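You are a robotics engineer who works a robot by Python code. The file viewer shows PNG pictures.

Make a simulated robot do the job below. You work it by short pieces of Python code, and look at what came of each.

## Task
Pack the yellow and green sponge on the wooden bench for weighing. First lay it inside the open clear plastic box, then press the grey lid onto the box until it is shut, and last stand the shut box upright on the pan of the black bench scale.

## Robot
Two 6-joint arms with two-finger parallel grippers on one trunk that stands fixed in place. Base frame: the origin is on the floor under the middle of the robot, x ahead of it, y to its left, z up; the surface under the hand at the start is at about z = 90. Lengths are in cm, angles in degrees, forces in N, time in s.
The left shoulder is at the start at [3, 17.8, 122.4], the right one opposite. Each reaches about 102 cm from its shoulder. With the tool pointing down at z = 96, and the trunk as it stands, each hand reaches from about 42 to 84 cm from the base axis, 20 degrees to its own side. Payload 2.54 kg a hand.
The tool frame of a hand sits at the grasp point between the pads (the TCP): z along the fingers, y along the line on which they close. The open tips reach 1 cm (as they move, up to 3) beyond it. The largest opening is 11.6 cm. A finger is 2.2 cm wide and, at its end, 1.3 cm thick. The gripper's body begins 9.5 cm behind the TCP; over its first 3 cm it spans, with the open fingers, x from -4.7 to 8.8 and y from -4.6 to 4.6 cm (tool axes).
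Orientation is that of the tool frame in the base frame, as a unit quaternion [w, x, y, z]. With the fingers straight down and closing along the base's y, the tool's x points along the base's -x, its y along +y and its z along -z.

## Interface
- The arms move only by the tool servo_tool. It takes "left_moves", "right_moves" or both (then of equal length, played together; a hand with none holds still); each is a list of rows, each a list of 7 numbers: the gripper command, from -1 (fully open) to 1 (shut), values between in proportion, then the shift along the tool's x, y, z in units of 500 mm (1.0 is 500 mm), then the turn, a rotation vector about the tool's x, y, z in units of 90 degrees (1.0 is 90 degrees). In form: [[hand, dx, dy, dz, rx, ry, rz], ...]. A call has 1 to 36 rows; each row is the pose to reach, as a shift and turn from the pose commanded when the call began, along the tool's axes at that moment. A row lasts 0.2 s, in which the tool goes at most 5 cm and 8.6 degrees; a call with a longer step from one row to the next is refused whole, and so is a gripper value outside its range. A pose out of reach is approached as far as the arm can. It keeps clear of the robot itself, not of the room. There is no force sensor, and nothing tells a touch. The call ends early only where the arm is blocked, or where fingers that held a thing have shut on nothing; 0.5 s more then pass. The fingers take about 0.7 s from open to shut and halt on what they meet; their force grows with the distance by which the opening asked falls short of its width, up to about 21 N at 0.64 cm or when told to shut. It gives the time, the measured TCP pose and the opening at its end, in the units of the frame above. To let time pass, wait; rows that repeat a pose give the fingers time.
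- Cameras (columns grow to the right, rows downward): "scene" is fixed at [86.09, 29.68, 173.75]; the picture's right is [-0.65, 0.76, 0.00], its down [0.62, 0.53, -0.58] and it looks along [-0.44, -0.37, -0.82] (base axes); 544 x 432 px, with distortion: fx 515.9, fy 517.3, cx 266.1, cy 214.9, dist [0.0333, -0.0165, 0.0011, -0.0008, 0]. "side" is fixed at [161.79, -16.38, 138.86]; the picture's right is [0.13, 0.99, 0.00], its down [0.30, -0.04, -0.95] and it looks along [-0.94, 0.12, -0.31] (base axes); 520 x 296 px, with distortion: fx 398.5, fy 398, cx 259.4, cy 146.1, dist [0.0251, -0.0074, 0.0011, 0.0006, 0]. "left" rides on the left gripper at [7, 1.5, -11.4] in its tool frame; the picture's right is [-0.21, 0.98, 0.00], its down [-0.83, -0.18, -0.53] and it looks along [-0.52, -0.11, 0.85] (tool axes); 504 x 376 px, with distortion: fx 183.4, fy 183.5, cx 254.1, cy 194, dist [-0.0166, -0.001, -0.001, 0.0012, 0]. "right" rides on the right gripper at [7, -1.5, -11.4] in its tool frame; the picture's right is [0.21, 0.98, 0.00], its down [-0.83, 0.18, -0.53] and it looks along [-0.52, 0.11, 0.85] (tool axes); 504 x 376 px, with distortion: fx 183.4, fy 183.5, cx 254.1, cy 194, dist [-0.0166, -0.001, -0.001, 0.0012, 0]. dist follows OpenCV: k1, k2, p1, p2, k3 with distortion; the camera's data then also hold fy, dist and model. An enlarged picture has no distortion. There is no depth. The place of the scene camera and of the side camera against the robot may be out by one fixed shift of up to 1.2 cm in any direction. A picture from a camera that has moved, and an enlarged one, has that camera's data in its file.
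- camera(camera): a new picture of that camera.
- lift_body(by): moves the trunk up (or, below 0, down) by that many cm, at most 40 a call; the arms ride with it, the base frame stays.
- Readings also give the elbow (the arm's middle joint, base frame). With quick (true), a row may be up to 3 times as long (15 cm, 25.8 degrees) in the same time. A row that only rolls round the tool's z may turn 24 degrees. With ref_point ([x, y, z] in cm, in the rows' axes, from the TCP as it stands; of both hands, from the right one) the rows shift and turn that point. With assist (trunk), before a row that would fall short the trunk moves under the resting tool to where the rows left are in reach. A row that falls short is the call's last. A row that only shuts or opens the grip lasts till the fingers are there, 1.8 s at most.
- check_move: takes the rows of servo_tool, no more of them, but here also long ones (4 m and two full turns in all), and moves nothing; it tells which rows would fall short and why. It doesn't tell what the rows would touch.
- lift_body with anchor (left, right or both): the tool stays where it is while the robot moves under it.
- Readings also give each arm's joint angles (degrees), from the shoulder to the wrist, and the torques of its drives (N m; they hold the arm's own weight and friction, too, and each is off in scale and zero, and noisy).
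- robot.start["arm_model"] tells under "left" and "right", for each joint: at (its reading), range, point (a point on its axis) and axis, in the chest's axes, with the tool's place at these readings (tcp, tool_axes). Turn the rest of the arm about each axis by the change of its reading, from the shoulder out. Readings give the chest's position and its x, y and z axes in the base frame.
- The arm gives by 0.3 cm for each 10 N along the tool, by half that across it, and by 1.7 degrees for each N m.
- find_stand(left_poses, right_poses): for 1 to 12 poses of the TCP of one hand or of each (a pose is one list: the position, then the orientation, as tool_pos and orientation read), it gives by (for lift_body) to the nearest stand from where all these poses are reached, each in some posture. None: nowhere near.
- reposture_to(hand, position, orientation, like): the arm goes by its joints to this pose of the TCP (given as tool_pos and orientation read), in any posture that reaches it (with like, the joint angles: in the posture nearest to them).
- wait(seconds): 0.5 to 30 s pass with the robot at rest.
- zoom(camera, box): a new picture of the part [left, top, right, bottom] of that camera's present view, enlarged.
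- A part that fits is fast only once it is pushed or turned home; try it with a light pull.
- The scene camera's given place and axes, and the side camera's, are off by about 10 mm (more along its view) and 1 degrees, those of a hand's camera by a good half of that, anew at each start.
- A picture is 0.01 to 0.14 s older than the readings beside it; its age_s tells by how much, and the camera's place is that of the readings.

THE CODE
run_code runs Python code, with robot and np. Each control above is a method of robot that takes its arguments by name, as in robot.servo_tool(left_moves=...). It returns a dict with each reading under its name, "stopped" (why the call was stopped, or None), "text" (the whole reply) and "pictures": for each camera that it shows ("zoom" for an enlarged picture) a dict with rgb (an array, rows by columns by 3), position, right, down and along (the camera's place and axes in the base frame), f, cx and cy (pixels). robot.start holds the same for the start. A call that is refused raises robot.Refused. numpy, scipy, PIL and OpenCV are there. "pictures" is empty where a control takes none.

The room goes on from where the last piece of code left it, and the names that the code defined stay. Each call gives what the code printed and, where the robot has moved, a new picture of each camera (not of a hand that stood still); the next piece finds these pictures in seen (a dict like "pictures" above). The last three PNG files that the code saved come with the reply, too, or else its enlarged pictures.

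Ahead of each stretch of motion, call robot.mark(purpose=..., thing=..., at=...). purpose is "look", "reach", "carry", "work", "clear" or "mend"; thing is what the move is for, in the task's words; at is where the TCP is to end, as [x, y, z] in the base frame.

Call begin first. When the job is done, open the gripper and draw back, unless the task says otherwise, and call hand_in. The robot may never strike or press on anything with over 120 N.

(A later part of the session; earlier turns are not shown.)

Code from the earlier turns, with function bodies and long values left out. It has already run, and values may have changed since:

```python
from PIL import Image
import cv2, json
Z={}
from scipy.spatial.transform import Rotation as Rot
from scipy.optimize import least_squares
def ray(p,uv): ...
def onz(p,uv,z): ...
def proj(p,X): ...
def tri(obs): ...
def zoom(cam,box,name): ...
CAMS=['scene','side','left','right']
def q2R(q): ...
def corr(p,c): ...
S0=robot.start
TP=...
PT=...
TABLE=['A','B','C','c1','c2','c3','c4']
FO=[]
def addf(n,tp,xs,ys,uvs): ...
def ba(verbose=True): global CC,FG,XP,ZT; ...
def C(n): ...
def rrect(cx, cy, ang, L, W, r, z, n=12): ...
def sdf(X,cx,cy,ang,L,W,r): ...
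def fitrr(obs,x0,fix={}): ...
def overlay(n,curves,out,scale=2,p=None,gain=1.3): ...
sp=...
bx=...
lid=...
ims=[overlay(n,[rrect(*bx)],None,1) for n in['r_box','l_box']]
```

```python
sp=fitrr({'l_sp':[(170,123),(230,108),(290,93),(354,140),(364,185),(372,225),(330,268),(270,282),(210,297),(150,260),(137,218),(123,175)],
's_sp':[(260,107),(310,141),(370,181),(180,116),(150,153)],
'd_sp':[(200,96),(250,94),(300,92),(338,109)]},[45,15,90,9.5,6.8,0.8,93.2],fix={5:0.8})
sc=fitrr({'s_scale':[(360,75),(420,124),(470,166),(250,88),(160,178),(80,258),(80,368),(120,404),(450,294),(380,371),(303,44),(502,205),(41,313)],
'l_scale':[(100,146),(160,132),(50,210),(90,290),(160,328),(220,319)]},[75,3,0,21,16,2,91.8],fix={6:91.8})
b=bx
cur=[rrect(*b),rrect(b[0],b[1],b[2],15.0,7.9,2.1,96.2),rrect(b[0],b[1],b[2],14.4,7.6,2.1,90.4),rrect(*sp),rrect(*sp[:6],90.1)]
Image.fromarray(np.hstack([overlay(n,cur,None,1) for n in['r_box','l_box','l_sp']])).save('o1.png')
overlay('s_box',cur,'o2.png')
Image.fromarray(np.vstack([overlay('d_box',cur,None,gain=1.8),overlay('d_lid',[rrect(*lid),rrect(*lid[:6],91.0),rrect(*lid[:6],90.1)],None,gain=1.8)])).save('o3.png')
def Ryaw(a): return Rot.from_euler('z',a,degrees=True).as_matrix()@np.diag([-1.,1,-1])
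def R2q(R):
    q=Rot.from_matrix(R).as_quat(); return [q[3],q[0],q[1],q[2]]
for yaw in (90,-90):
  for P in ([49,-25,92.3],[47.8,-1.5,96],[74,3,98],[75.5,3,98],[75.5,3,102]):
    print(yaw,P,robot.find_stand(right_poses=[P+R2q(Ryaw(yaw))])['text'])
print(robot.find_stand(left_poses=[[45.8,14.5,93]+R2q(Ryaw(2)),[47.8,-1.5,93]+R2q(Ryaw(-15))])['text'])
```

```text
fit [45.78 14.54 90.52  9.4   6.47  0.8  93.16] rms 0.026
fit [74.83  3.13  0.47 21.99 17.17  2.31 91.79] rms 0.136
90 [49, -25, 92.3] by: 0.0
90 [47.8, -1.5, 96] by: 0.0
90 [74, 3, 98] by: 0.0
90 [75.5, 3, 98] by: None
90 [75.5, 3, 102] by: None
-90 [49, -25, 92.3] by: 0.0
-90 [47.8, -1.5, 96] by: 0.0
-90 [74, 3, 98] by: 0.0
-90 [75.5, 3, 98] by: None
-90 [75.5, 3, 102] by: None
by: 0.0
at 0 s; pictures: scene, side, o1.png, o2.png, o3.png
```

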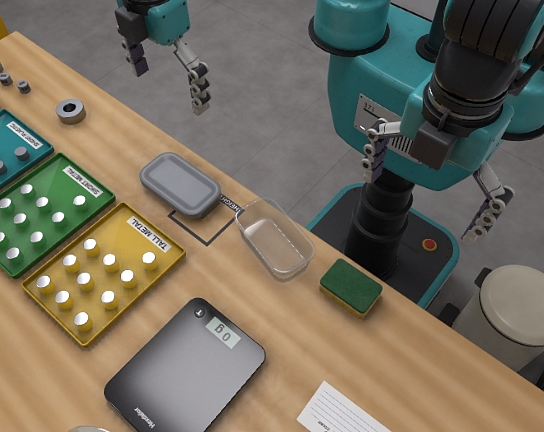

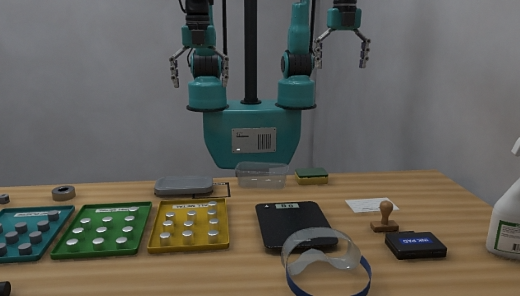

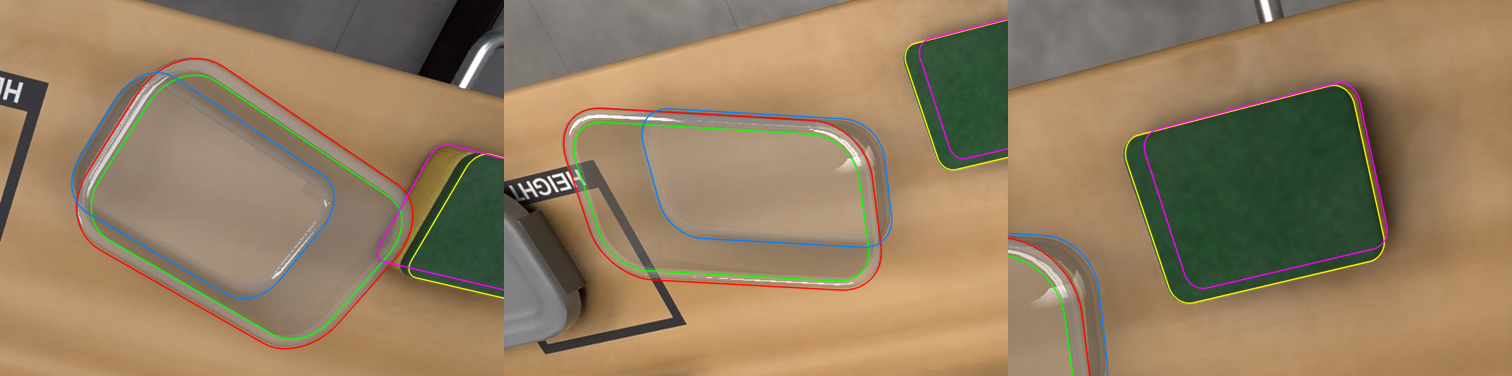

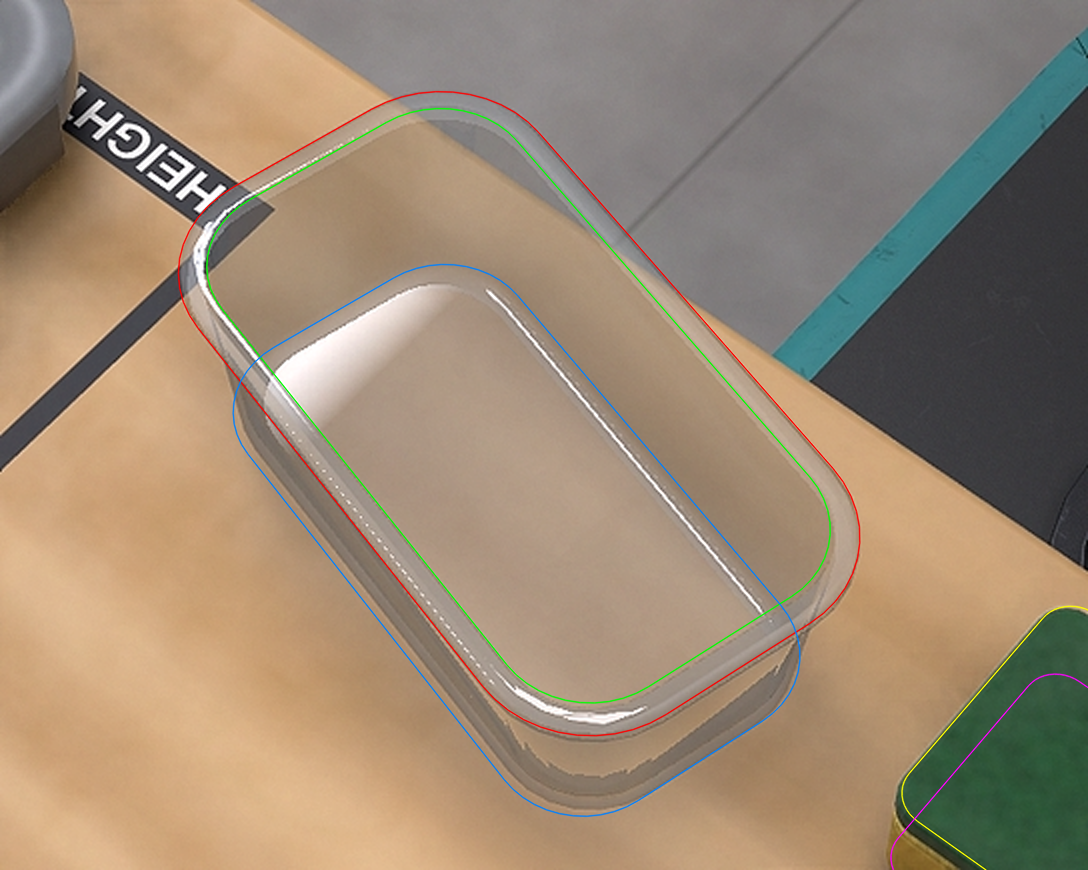

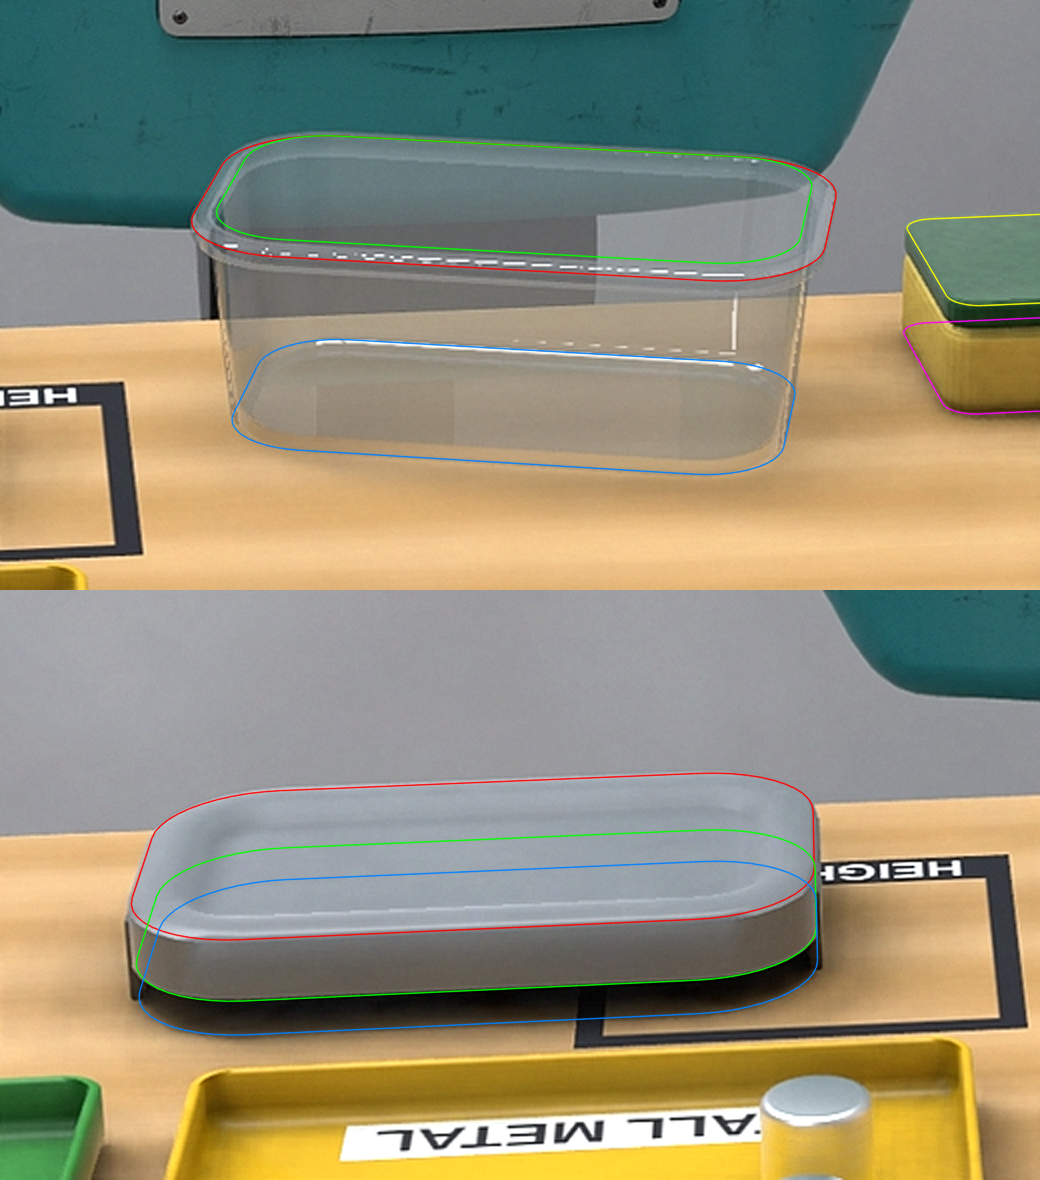

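```python
from scipy.interpolate import PchipInterpolator
CMD={'left':[np.array(S0['left_tool_pos'],float),q2R(S0['left_orientation']),-1.0],
     'right':[np.array(S0['right_tool_pos'],float),q2R(S0['right_orientation']),-1.0]}
def gcmd(w): return float(np.clip(1-2*w/11.6,-1,1))
def yawof(R): return np.degrees(np.arctan2(-R[1,0],-R[0,0]))
def torows(hand,poses):
    p0,R0,_=CMD[hand]
    return [[g]+list(R0.T@(np.array(p)-p0)/50)+list(Rot.from_matrix(R0.T@R).as_rotvec(degrees=True)/90) for p,R,g in poses]
def ease(t): return 0.5*t+0.5*(3*t*t-2*t**3)
def path(hand,pts,yaw=None,w=None,step=3.5,rstep=7.0,n=None,rnd=2.0,turn=(0,1),R1=None):
    """polyline with rounded corners, eased; turn and grip change on the way"""
    p0,R0,g0=CMD[hand]; P=[p0]+[np.array(p,float) for p in pts]; Q=[P[0]]
    for i in range(1,len(P)-1):
        a,b=P[i-1]-P[i],P[i+1]-P[i]; la,lb=np.linalg.norm(a),np.linalg.norm(b)
        A=P[i]+a/la*min(rnd,la/2); B=P[i]+b/lb*min(rnd,lb/2)
        Q+=[(1-t)**2*A+2*t*(1-t)*P[i]+t*t*B for t in np.linspace(0,1,10)]
    Q=np.array(Q+[P[-1]]); s=np.r_[0,np.cumsum(np.linalg.norm(np.diff(Q,axis=0),axis=1)+1e-9)]
    if R1 is None: R1=R0 if yaw is None else Ryaw(yaw)
    rv=Rot.from_matrix(R0.T@R1).as_rotvec(); g1=g0 if w is None else gcmd(w)
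    if n is None: n=int(max(1,np.ceil(1.25*s[-1]/step),np.ceil(1.25*np.degrees(np.linalg.norm(rv))/rstep/(turn[1]-turn[0]))))
    out=[]
    for k in range(1,n+1):
        e=ease(k/n); f=np.clip((e-turn[0])/(turn[1]-turn[0]),0,1)
        out.append((np.array([np.interp(e*s[-1],s,Q[:,j]) for j in range(3)]),R0@Rot.from_rotvec(rv*f).as_matrix(),g1))
    return out
LAST=None
def run(**kw):
    global LAST
    r=robot.servo_tool(**{h+'_moves':torows(h,p) for h,p in kw.items()}); LAST=r
    print('stopped',r['stopped'],'t',r['time_s'])
    for h,p in kw.items():
        CMD[h]=[np.array(p[-1][0],float),p[-1][1],p[-1][2]]
        R=q2R(r[h+'_orientation'])
        print(h,'cmd',CMD[h][0],'pos',r[h+'_tool_pos'],'yaw %.2f'%yawof(R),'zaxis',np.round(R[:,2],4).tolist(),'w',r[h+'_grip_width'],'\n  q',r[h+'_joint angles'],'tau',r[h+'_joint torques'],'chest',r['chest position'])
    return r
def chk(**kw): print(robot.check_move(**{h+'_moves':torows(h,p) for h,p in kw.items()})['text'])
pl=path('left',[[45.2,14.6,99.0]],yaw=0.5,w=10.4,step=4.5)
chk(left=pl+[(np.array([45.2,14.6,93.5]),Ryaw(0.5),0),(np.array([47.3,-1.3,102]),Ryaw(-15),0),(np.array([47.3,-1.3,94]),Ryaw(-15),0)])
robot.mark(purpose='reach',thing='yellow and green sponge',at=[45.2,14.6,93.6])
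r=run(left=pl)
zoom('left',[150,50,380,220],'l1_sp'); zoom('left',[0,70,230,270],'l1_box'); zoom('side',[265,115,365,195],'d1')
```

```text
every row is in reach
stopped None t 3.0
left cmd [45.2 14.6 99. ] pos [45.16, 14.71, 99.18] yaw 0.57 zaxis [-0.002, -0.0, -1.0] w 10.39 
  q [-4.1, 29.6, 0.0, 153.5, -0.1, 89.9, 4.6] tau [0.81, -16.21, -0.34, -7.29, 0.03, 0.14, 0.06] chest [0.27, -0.09, 122.2]
at 3 s; pictures: scene, left, side, l1_sp.png, l1_box.png, d1.png
```

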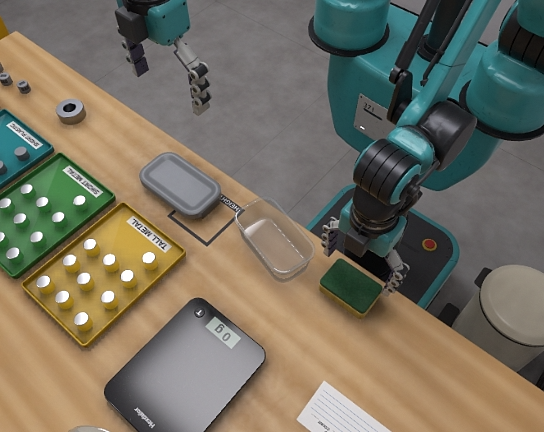

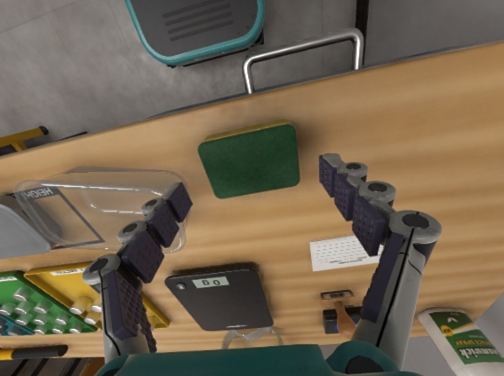

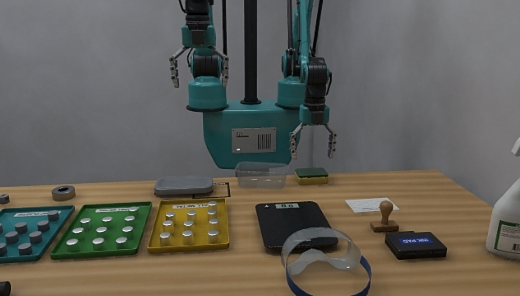

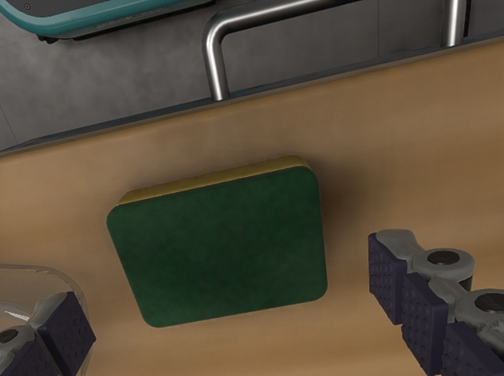

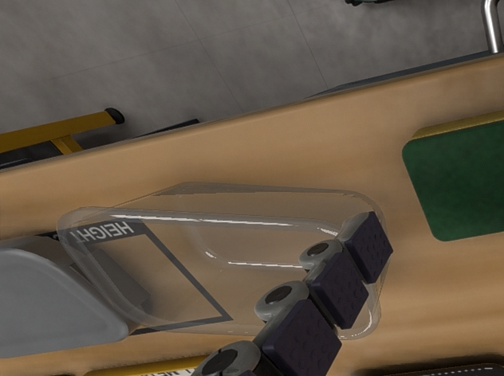

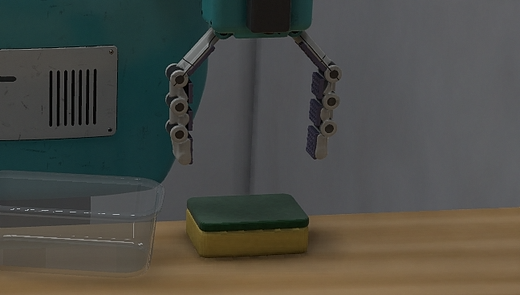

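```python
TP['L1']=(np.array(r['left_tool_pos']),q2R(r['left_orientation']))
zoom('left',[150,220,400,330],'l1_sc'); zoom('scene',[305,200,425,325],'s1')
cur=[rrect(*bx),rrect(*sp),rrect(*sp[:6],90.1),rrect(*lid)]
Image.fromarray(np.hstack([overlay(n,cur,None,2) for n in['l1_box','l1_sp']])).save('o1.png')
for k in ['A','B']: print(k,proj(C('l1_box'),XP[k]))
for k in ['T','D1','D2','D3','D4','c1','c2']: print(k,proj(C('l1_sc'),XP[k]))
```

```text
A [[135.93 214.69]]
B [[233.33 319.21]]
T [[ 63.57 208.86]]
D1 [[ 85.74 195.33]]
D2 [[ 95.83 210.83]]
D3 [[152.15 187.48]]
D4 [[160.21 203.4 ]]
c1 [[319.24 119.85]]
c2 [[325.88 177.38]]
at 3 s; pictures: l1_sc.png, s1.png
```

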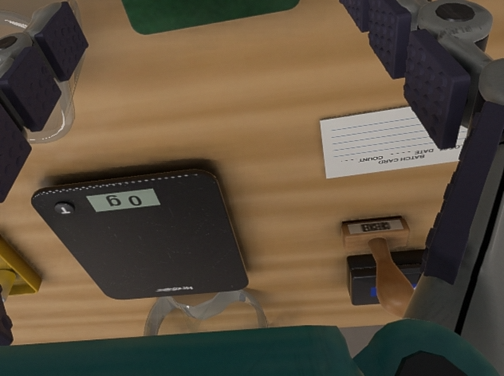

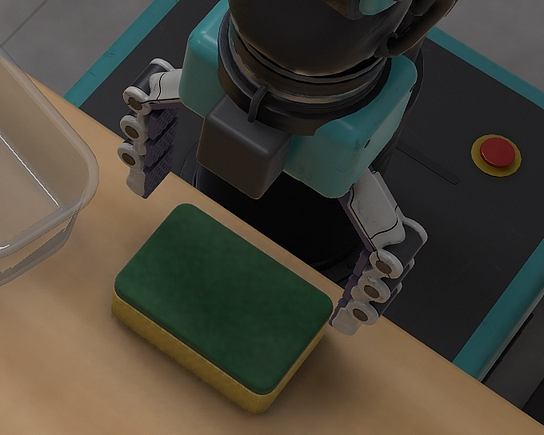

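```python
TW={'R0':11.6,'L0':11.6,'L1':10.39}
def adv(w):
    L=5.8; s=(4.38-(11.6-w)/2)/L; return L*(np.sqrt(1-s*s)-np.sqrt(1-(4.38/L)**2))
for k,uv in {'T':(64,209),'D1':(86,196),'D2':(96,212),'D3':(153,189),'D4':(161,204),'c1':(320,121),'c2':(326,178)}.items(): PT[k].append(('l1_sc',uv))
PT['B'].append(('l1_box',(233,320)))
addf('d1','L1',-1,-1,[(180,79),(179,106),(179,133)]); addf('d1','L1',-1,1,[(334,74),(332,101),(329,128)])
addf('s1','L1',-1,-1,[(135,104),(132,132),(129,159)]); addf('s1','L1',-1,1,[(383,268),(372,292),(360,315)])
addf('l1_box','L1',1,-1,[(220,361),(279,295),(316,249)]); addf('l1_sp','L1',1,1,[None,None,(443,257)])
def ba(verbose=True):
    global CC,XP,FG,ZT,DZ
    names=list(PT); tps=list(TP); nt=len(tps)
    X0=np.array([tri(PT[k])[0] for k in names])
    x0=np.concatenate([np.zeros(24),[1.3,7.3,7.2,7.1,-6.9,-4.3,-1.8],[90],np.zeros(nt),X0.ravel()])
    def res(x,det=False):
        cc={c:x[6*i:6*i+6] for i,c in enumerate(CAMS)}; fg=x[24:31]; zt=x[31]; dz=dict(zip(tps,x[32:32+nt])); X=x[32+nt:].reshape(-1,3)
        cache={}
        def P(n):
            if n not in cache: cache[n]=corr(Z[n],cc[Z[n]['cam']])
            return cache[n]
        r=[];D=[]
        for k,Xk in zip(names,X):
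            for n,uv in PT[k]:
                e=proj(P(n),Xk)[0]-uv; r+=list(e/1.2); D.append((k,n,e))
            if k in TABLE: r.append((Xk[2]-zt)/0.04)
        for n,tp,j,xs,ys,uv in FO:
            t,R=TP[tp]; Xw=t+R@np.array([xs*fg[0],ys*(fg[1+j]-(11.6-TW[tp])/2),fg[4+j]+adv(TW[tp])+dz[tp]])
            e=proj(P(n),Xw)[0]-uv; r+=list(e/(4 if Z[n]['cam'] in('left','right') else 1.5)); D.append((f'f{tp}{j}{ys}',n,e))
        for tp in tps: r.append(dz[tp]/(0.01 if TW[tp]>11.5 else 0.2))
        for c in CAMS:
            s=(1.0,0.8) if c in('scene','side') else (0.4,0.45)
            r+=list(cc[c][:3]/s[0])+list(cc[c][3:]/s[1])
        r.append((zt-90)/1.0)
        return D if det else np.array(r)
    s=least_squares(res,x0,loss='soft_l1',f_scale=2)
    x=s.x; CC={c:x[6*i:6*i+6] for i,c in enumerate(CAMS)}; FG=x[24:31]; ZT=x[31]; DZ=dict(zip(tps,x[32:32+nt].round(2))); XP=dict(zip(names,x[32+nt:].reshape(-1,3)))
    sd=np.sqrt(np.diag(np.linalg.inv(s.jac.T@s.jac)))
    print('cost',s.cost,len(s.fun))
    for i,c in enumerate(CAMS): print(c,CC[c],sd[6*i:6*i+6])
    print('FG',FG,'ZT',ZT,sd[31],DZ)
    for k,n,e in res(x,True):
        if np.abs(e).max()>2: print('  ',k,n,e)
ba()
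OSP={'l_sp':[(170,123),(230,108),(290,93),(354,140),(364,185),(372,225),(330,268),(270,282),(210,297),(150,260),(137,218),(123,175)],
's_sp':[(260,107),(310,141),(370,181),(180,116),(150,153)],
'd_sp':[(200,96),(250,94),(300,92),(338,109)],
'l1_sp':[(113,240),(126,275),(139,308),(180,323),(240,313),(300,303),(320,200),(323,240),(327,280),(160,195),(220,182),(280,169)]}
OBX={'r_box':[(250,85),(300,119),(350,154),(390,183),(411,215),(385,266),(350,306),(290,346),(230,327),(170,292),(120,262),(77,215),(100,150),(130,108),(190,58)],
'l_box':[(150,111),(220,115),(290,119),(59,140),(72,195),(90,240),(180,281),(260,285),(320,287),(375,255),(370,200),(345,130)],
's_box':[(91,135),(140,79),(175,59),(225,46),(290,90),(345,153),(400,218),(429,270),(380,331),(345,352),(295,370),(220,316),(170,254),(120,192)],
'd_box':[(96,113),(416,98),(200,67),(280,71),(350,74)]}
OLID={'r_lid':[(150,70),(230,89),(310,109),(372,137),(385,180),(372,245),(345,309),(260,311),(180,293),(110,277),(55,250),(40,190),(42,130),(60,72)],
's_lid':[(125,122),(165,89),(215,70),(280,96),(340,139),(400,183),(96,155)],
'l_lid':[(110,136),(190,114),(50,165),(75,213),(110,258),(160,286),(230,274),(290,262)],
'd_lid':[(170,98),(250,95),(330,91)]}
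sp=fitrr(OSP,sp,fix={5:0.8}); bx=fitrr(OBX,bx); lid=fitrr(OLID,lid)
print('tip',tri([(C('d1'),(318,159)),(C('s1'),(337,328))]), tri([(C('d1'),(189,164)),(C('s1'),(141,196))]))
for x in (44,45.2,46.4): print(x,sdf([x,14.7-5.2-2.07],*bx[:6]),sdf([x,14.7-5.2],*sp[:6]),sdf([x,14.7+5.2],*sp[:6]))
cur=[rrect(*bx),rrect(*sp),rrect(*sp[:6],ZT),rrect(*lid)]
Image.fromarray(np.hstack([overlay(n,cur,None,2) for n in['l1_box','l1_sp']])).save('o4.png')
```

```text
cost 36.350271484690936 299
scene [ 0.4  -0.11 -0.83 -0.79 -0.31  0.45] [0.11 0.21 0.27 0.07 0.08 0.05]
side [ 0.9   0.05  0.61  0.4  -0.77 -0.38] [0.23 0.39 0.16 0.14 0.12 0.04]
left [ 0.1  -0.14  0.52 -0.49 -0.33 -0.9 ] [0.03 0.18 0.27 0.11 0.06 0.07]
right [-0.56 -0.35 -0.89  0.31 -0.   -0.31] [0.04 0.18 0.27 0.13 0.07 0.08]
FG [ 1.24  7.17  7.13  7.07 -6.65 -4.26 -1.86] ZT 90.16772653629712 0.3239689726178844 {'R0': np.float64(-0.0), 'L0': np.float64(0.0), 'L1': np.float64(0.08)}
   m1 s_tray [-0.34 -2.02]
   m2 s_tray [-0.47 -2.07]
   fR01-1 s_rh [2.5 1.5]
   fR021 r_f2 [1.21 2.13]
   fL00-1 l_f1 [ 0.27 -2.47]
   fL011 l_f2 [2.29 2.22]
   fL021 l_f2 [3.16 1.91]
   fL121 l1_sp [-1.84  2.93]
fit [45.75 14.51 90.58  9.43  6.52  0.8  93.12] rms 0.04
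fit [47.84 -1.5  75.19 16.27  9.16  2.72 96.01] rms 0.089
fit [ 48.98 -25.08  90.34  16.77   9.76   2.93  92.67] rms 0.061
tip (array([46.12, 20.42, 97.61]), [0.02, 0.02]) (array([46.32,  9.21, 97.63]), [0.01, 0.01])
44 1.9796996329597016 0.2779464584764675 0.6924309324033633
45.2 1.1928053390960778 0.29000956940636335 0.6803678214734674
46.4 0.6584753160679089 0.3020726803362601 0.6683047105435707
at 3 s; pictures: none, as the robot has not moved
```

```python
robot.mark(purpose='reach',thing='yellow and green sponge',at=[45.5,14.55,93.6])
pl=path('left',[[45.5,14.47,93.45]],n=4)
pl+=[(pl[-1][0],pl[-1][1],gcmd(8.3))]
r=run(left=pl)
zoom('left',[130,90,380,270],'l2_sp'); zoom('side',[265,130,365,195],'d2'); zoom('scene',[290,220,410,335],'s2')
```

```text
stopped None t 4.6
left cmd [45.5  14.47 93.45] pos [45.48, 14.58, 93.83] yaw 0.57 zaxis [-0.002, 0.002, -1.0] w 8.52 
  q [-4.5, 39.4, 0.0, 162.3, -0.2, 89.9, 5.0] tau [0.67, -16.47, -0.68, -5.19, 0.01, 0.05, -0.01] chest [0.25, -0.11, 122.21]
at 5 s; pictures: scene, left, side, l2_sp.png, d2.png, s2.png
```

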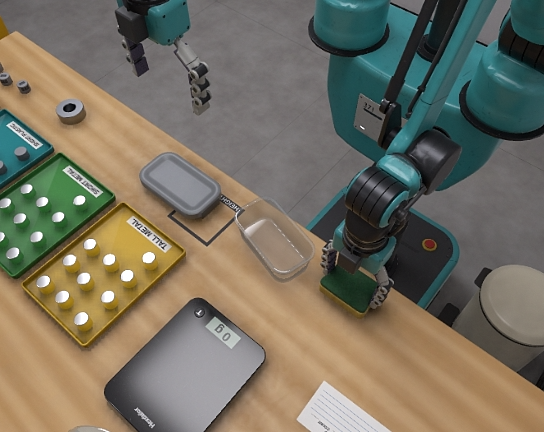

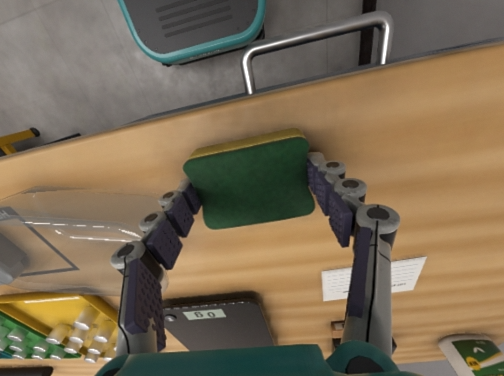

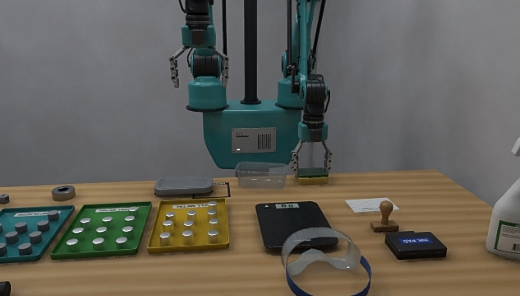

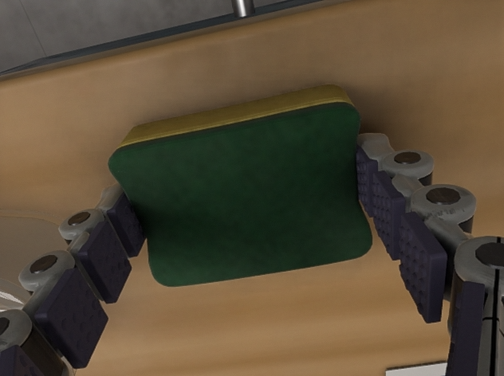

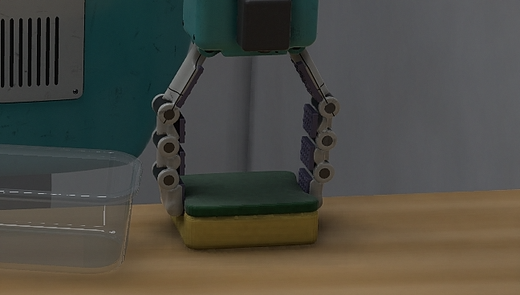

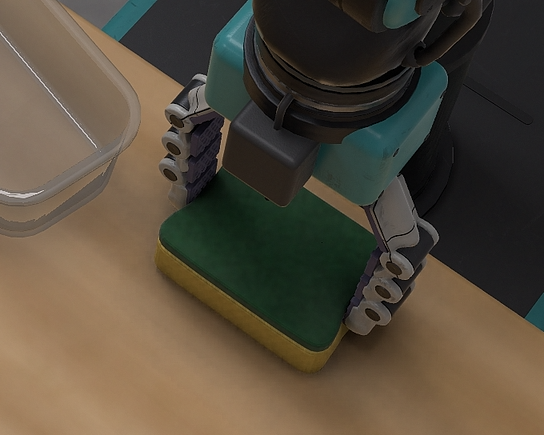

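```python
robot.mark(purpose='carry',thing='yellow and green sponge',at=[47.6,-1.45,94.2])
pl=path('left',[[45.5,14.47,102.3],[47.6,-1.54,102.3],[47.6,-1.54,100.6]],yaw=-14.85,step=3.2,rnd=2.5,turn=(0.25,0.92))
chk(left=pl+[(np.array([47.6,-1.54,94]),Ryaw(-14.85),0)])
r=run(left=pl)
zoom('left',[110,80,400,290],'l3'); zoom('side',[215,125,310,197],'d3'); zoom('scene',[215,175,335,290],'s3')
```

```text
every row is in reach
stopped None t 7.4
left cmd [ 47.6   -1.54 100.6 ] pos [47.51, -1.39, 100.8] yaw -14.95 zaxis [-0.0034, 0.0045, -1.0] w 8.29 
  q [-23.6, 32.8, 0.0, 144.3, -0.2, 90.0, 8.7] tau [0.85, -17.97, -0.98, -8.85, -0.01, 0.08, -0.19] chest [0.35, 0.0, 122.06]
at 7 s; pictures: scene, left, side, l3.png, d3.png, s3.png
```

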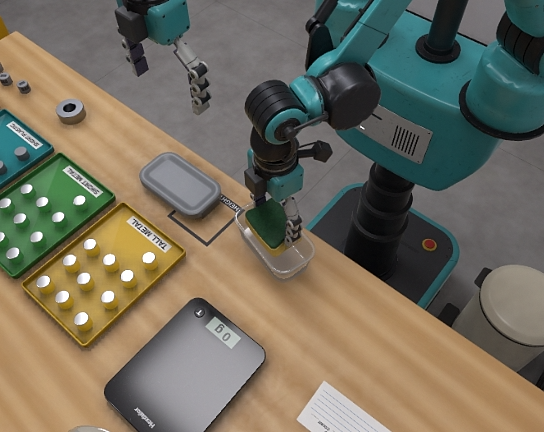

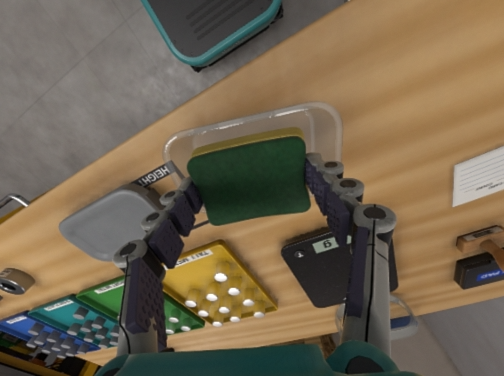

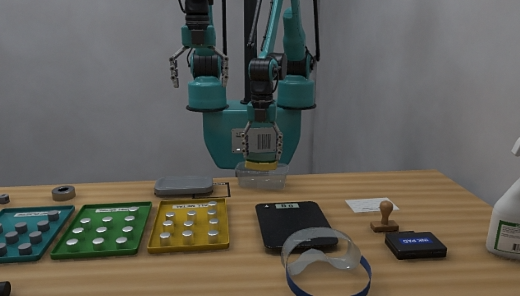

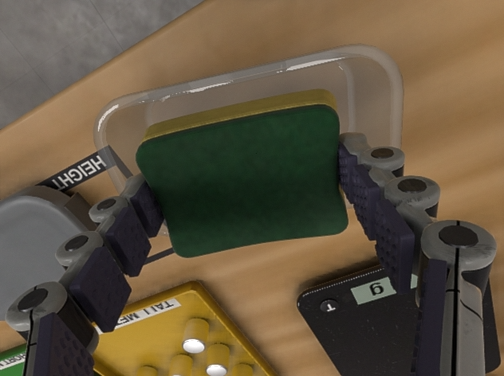

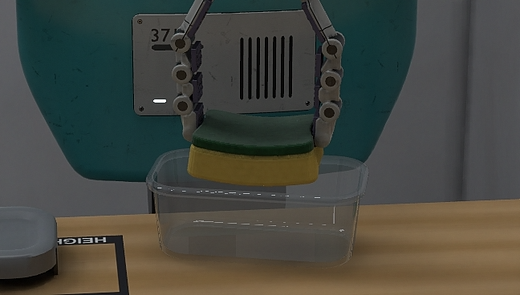

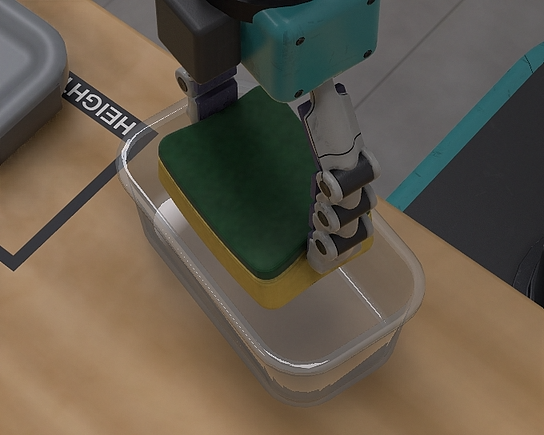

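```python
t=np.array(r['left_tool_pos'])
c=[t[0]+0.26,t[1]-0.07]
cur=[rrect(*bx),rrect(c[0],c[1],75.1,9.43,6.52,0.8,t[2]-0.85),rrect(c[0],c[1],75.1,9.43,6.52,0.8,t[2]-3.95),rrect(*lid)]
overlay('l3',cur,'o5.png');overlay('s3',cur,'o6.png');overlay('d3',cur,'o7.png',gain=1.8);
print(c)
```

```text
[np.float64(47.769999999999996), np.float64(-1.46)]
at 7 s; pictures: o5.png, o6.png, o7.png
```

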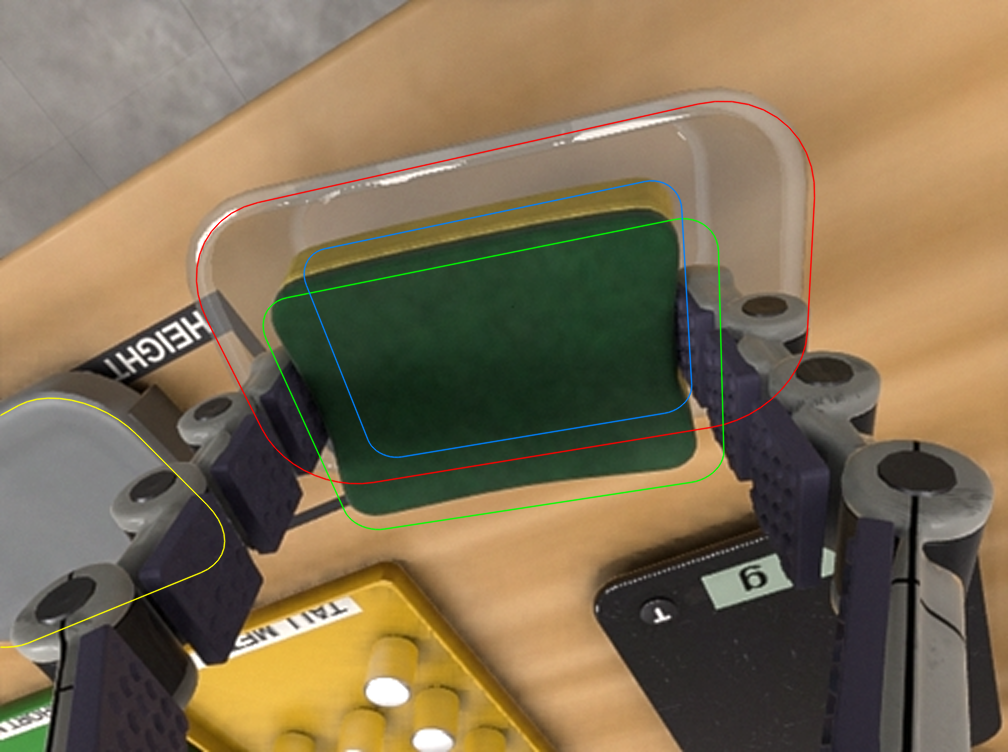

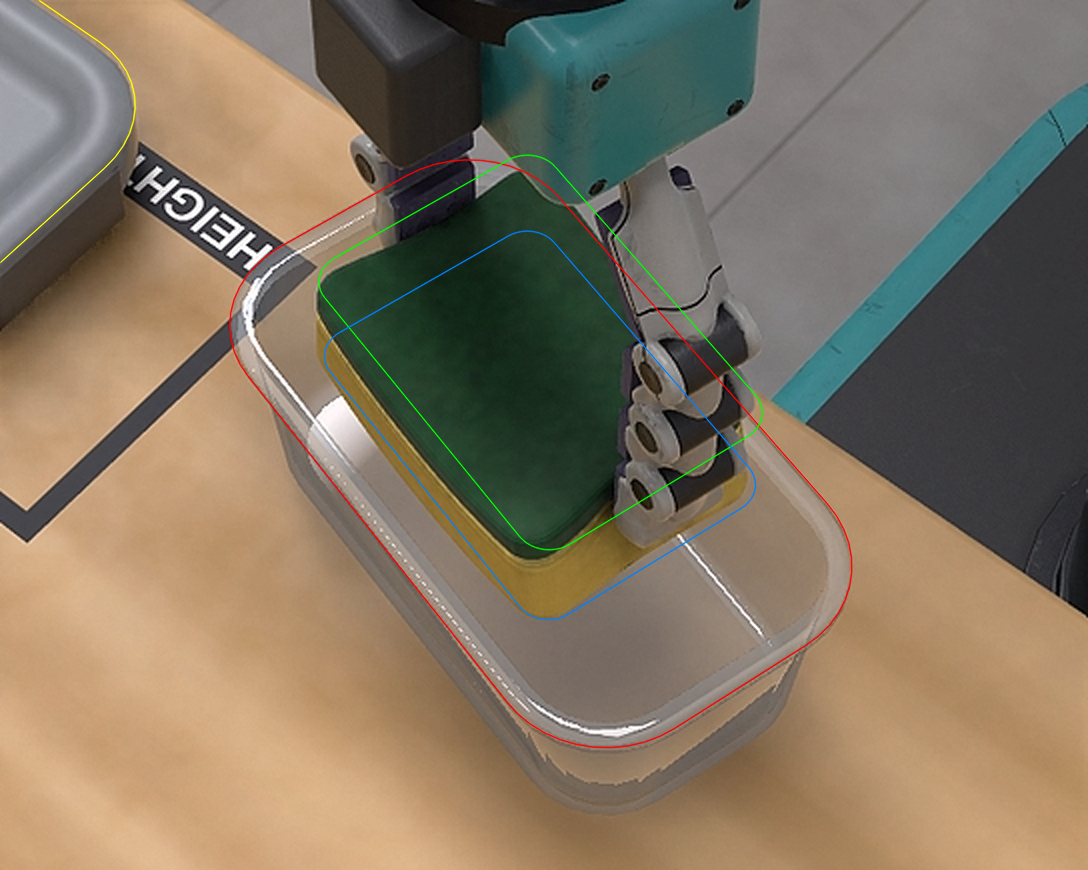

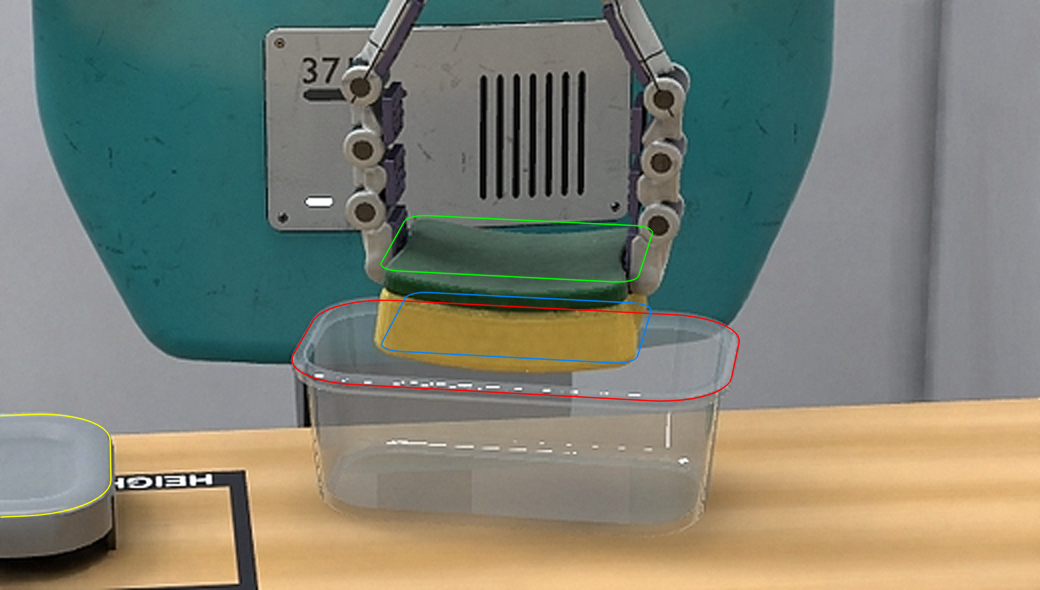

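```python
TP['L3']=(np.array(r['left_tool_pos']),q2R(r['left_orientation'])); TW['L3']=8.29
robot.mark(purpose='carry',thing='yellow and green sponge',at=[47.5,-1.5,94.6])
pl=path('left',[[47.58,-1.62,94.4]],n=5)
r=run(left=pl)
robot.mark(purpose='clear',thing='yellow and green sponge',at=[47.5,-1.5,94.6])
r=run(left=[(pl[-1][0],pl[-1][1],gcmd(10.0))])
zoom('left',[90,60,420,300],'l4'); zoom('side',[215,135,310,197],'d4'); zoom('scene',[215,175,335,290],'s4');
```

```text
stopped None t 8.8
left cmd [47.58 -1.62 94.4 ] pos [47.43, -1.3, 94.61] yaw -14.95 zaxis [-0.0015, 0.0042, -1.0] w 8.35 
  q [-23.5, 42.1, 0.0, 153.5, -0.2, 90.0, 8.6] tau [0.34, -18.92, -0.85, -7.05, -0.04, 0.1, -0.01] chest [0.35, -0.01, 122.06]
stopped None t 9.6
left cmd [47.58 -1.62 94.4 ] pos [47.42, -1.35, 94.59] yaw -14.95 zaxis [-0.0034, 0.0045, -1.0] w 9.96 
  q [-23.6, 42.1, 0.0, 153.5, -0.2, 90.1, 8.7] tau [0.74, -20.25, -0.44, -8.03, -0.04, 0.1, -0.13] chest [0.37, -0.01, 122.06]
at 10 s; pictures: scene, left, side, l4.png, d4.png, s4.png
```

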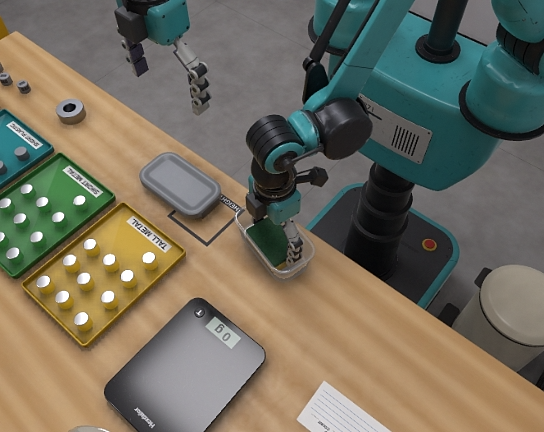

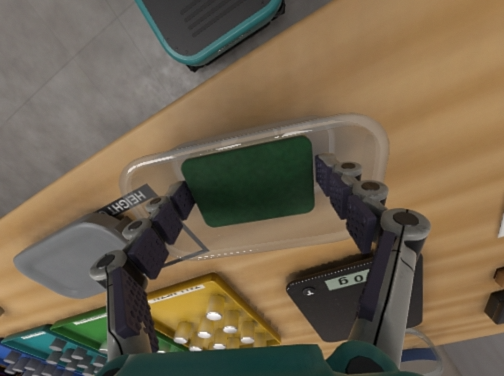

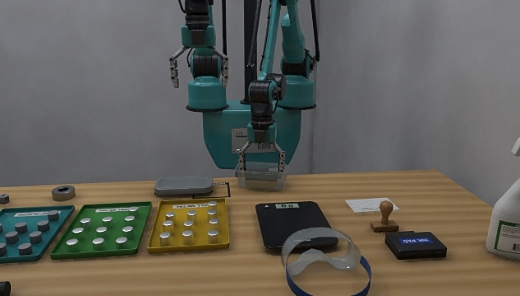

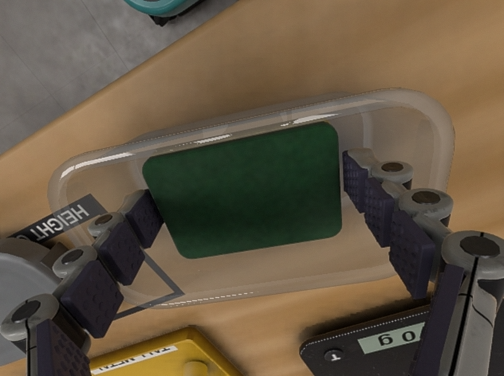

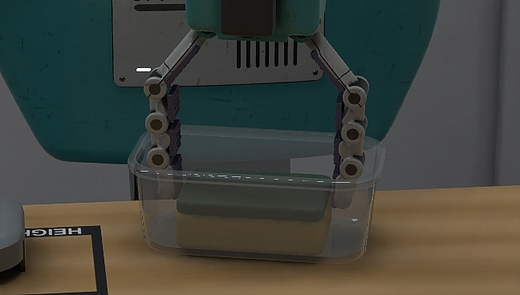

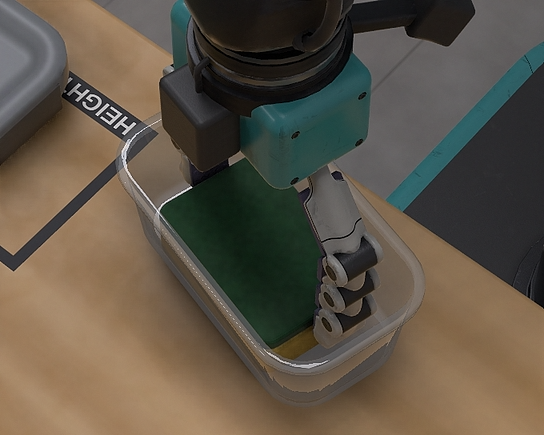

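```python
TP['L4']=(np.array(r['left_tool_pos']),q2R(r['left_orientation'])); TW['L4']=9.96
pl=path('left',[[47.58,-1.62,105],[46,25,106]],step=4.0,rnd=4.5)
pr=path('right',[[49.0,-25.08,97.5]],yaw=90.3,step=4.0,rstep=8.4)
chk(left=pl); chk(right=pr+[(np.array([49,-25.08,92.4]),Ryaw(90.3),0)])
robot.mark(purpose='clear',thing='yellow and green sponge',at=[46,25,106])
r=run(left=pl)
robot.mark(purpose='reach',thing='grey lid',at=[49.0,-25.08,92.6])
r=run(right=pr)
zoom('right',[140,40,400,280],'r5'); zoom('side',[140,130,300,215],'d5'); zoom('scene',[120,90,270,240],'s5');
```

```text
every row is in reach
every row is in reach
stopped None t 12.7
left cmd [ 46.  25. 106.] pos [45.99, 25.09, 106.18] yaw -14.95 zaxis [-0.0037, 0.0025, -1.0] w 9.96 
  q [9.6, 19.9, 0.0, 139.3, -0.1, 90.0, -24.4] tau [0.08, -15.61, 0.26, -9.81, -0.06, 0.05, -0.04] chest [0.29, 0.04, 122.22]
stopped None t 16.6
right cmd [ 49.   -25.08  97.5 ] pos [48.85, -25.17, 97.69] yaw 90.32 zaxis [-0.0, 0.0028, -1.0] w 11.6 
  q [9.2, 35.6, 0.0, 151.5, 0.2, 89.9, -99.5] tau [0.22, -20.21, -2.07, -8.77, 0.18, -0.02, -0.03] chest [0.31, 0.03, 122.22]
at 17 s; pictures: scene, right, left, side, r5.png, d5.png, s5.png
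```

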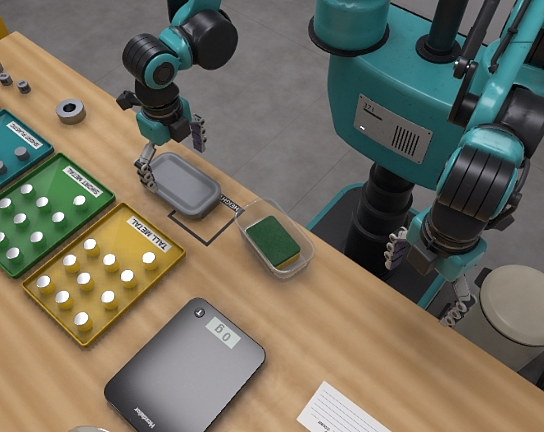

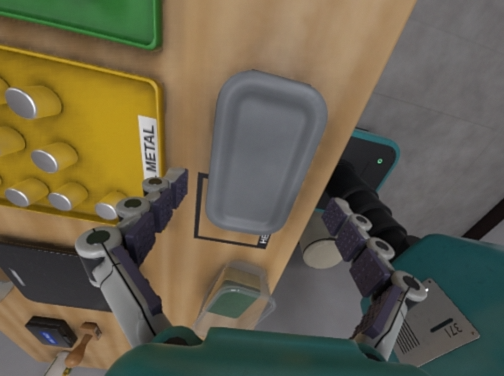

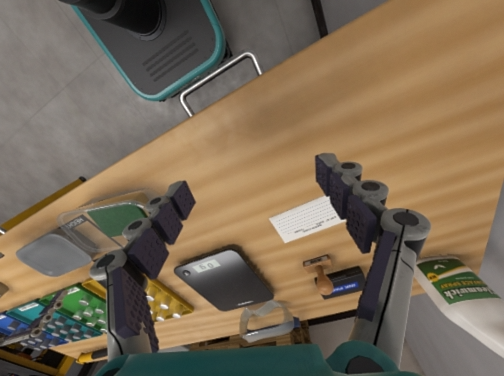

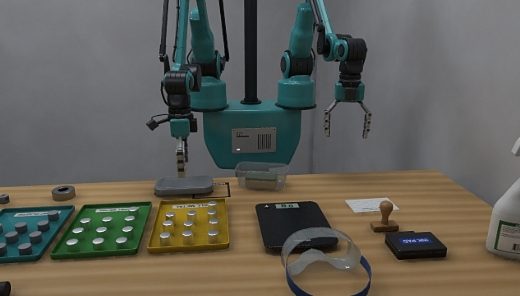

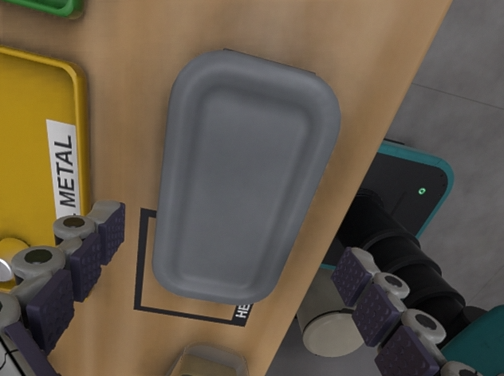

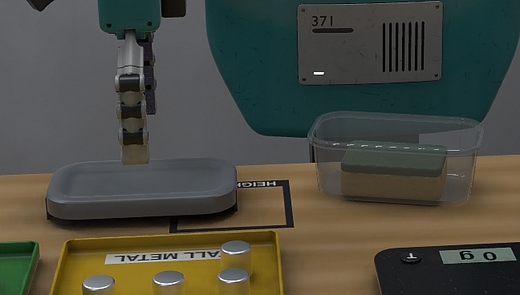

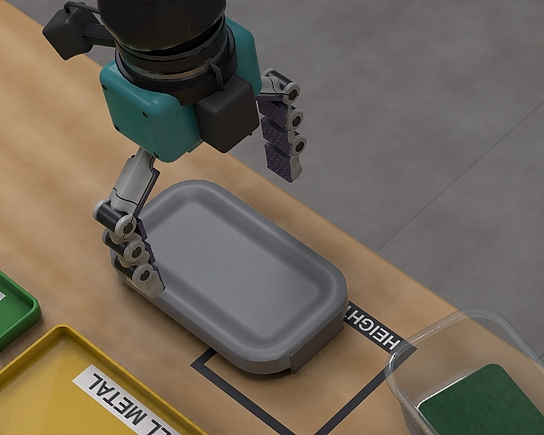

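```python
TP['R5']=(np.array(r['right_tool_pos']),q2R(r['right_orientation'])); TW['R5']=11.6
for k in 'ABC': print(k,proj(C('r5'),XP[k]),proj(C('l4'),XP[k]),proj(C('l3'),XP[k]))
zoom('scene',[225,185,330,290],'s5b'); zoom('right',[0,120,220,300],'r5b')
for k in ['m1','m2','m3','m4','T']: print(k,proj(C('r5b'),XP[k]))
cur=[rrect(*bx),rrect(*lid)]
overlay('r5',cur,'o8.png');overlay('s5b',cur,'o9.png');
```

```text
A [[243.16 325.54]] [[ 91.82 195.43]] [[111.87 148.98]]
B [[132.53 307.75]] [[186.4  295.18]] [[191.77 248.84]]
C [[139.39 205.3 ]] [[ 90.27 329.77]] [[ 99.11 286.46]]
m1 [[253.11 184.35]]
m2 [[ 65.48 -38.56]]
m3 [[-238.06 -111.53]]
m4 [[-58.03 132.25]]
T [[276.9  314.11]]
at 17 s; pictures: r5b.png, o8.png, o9.png
```

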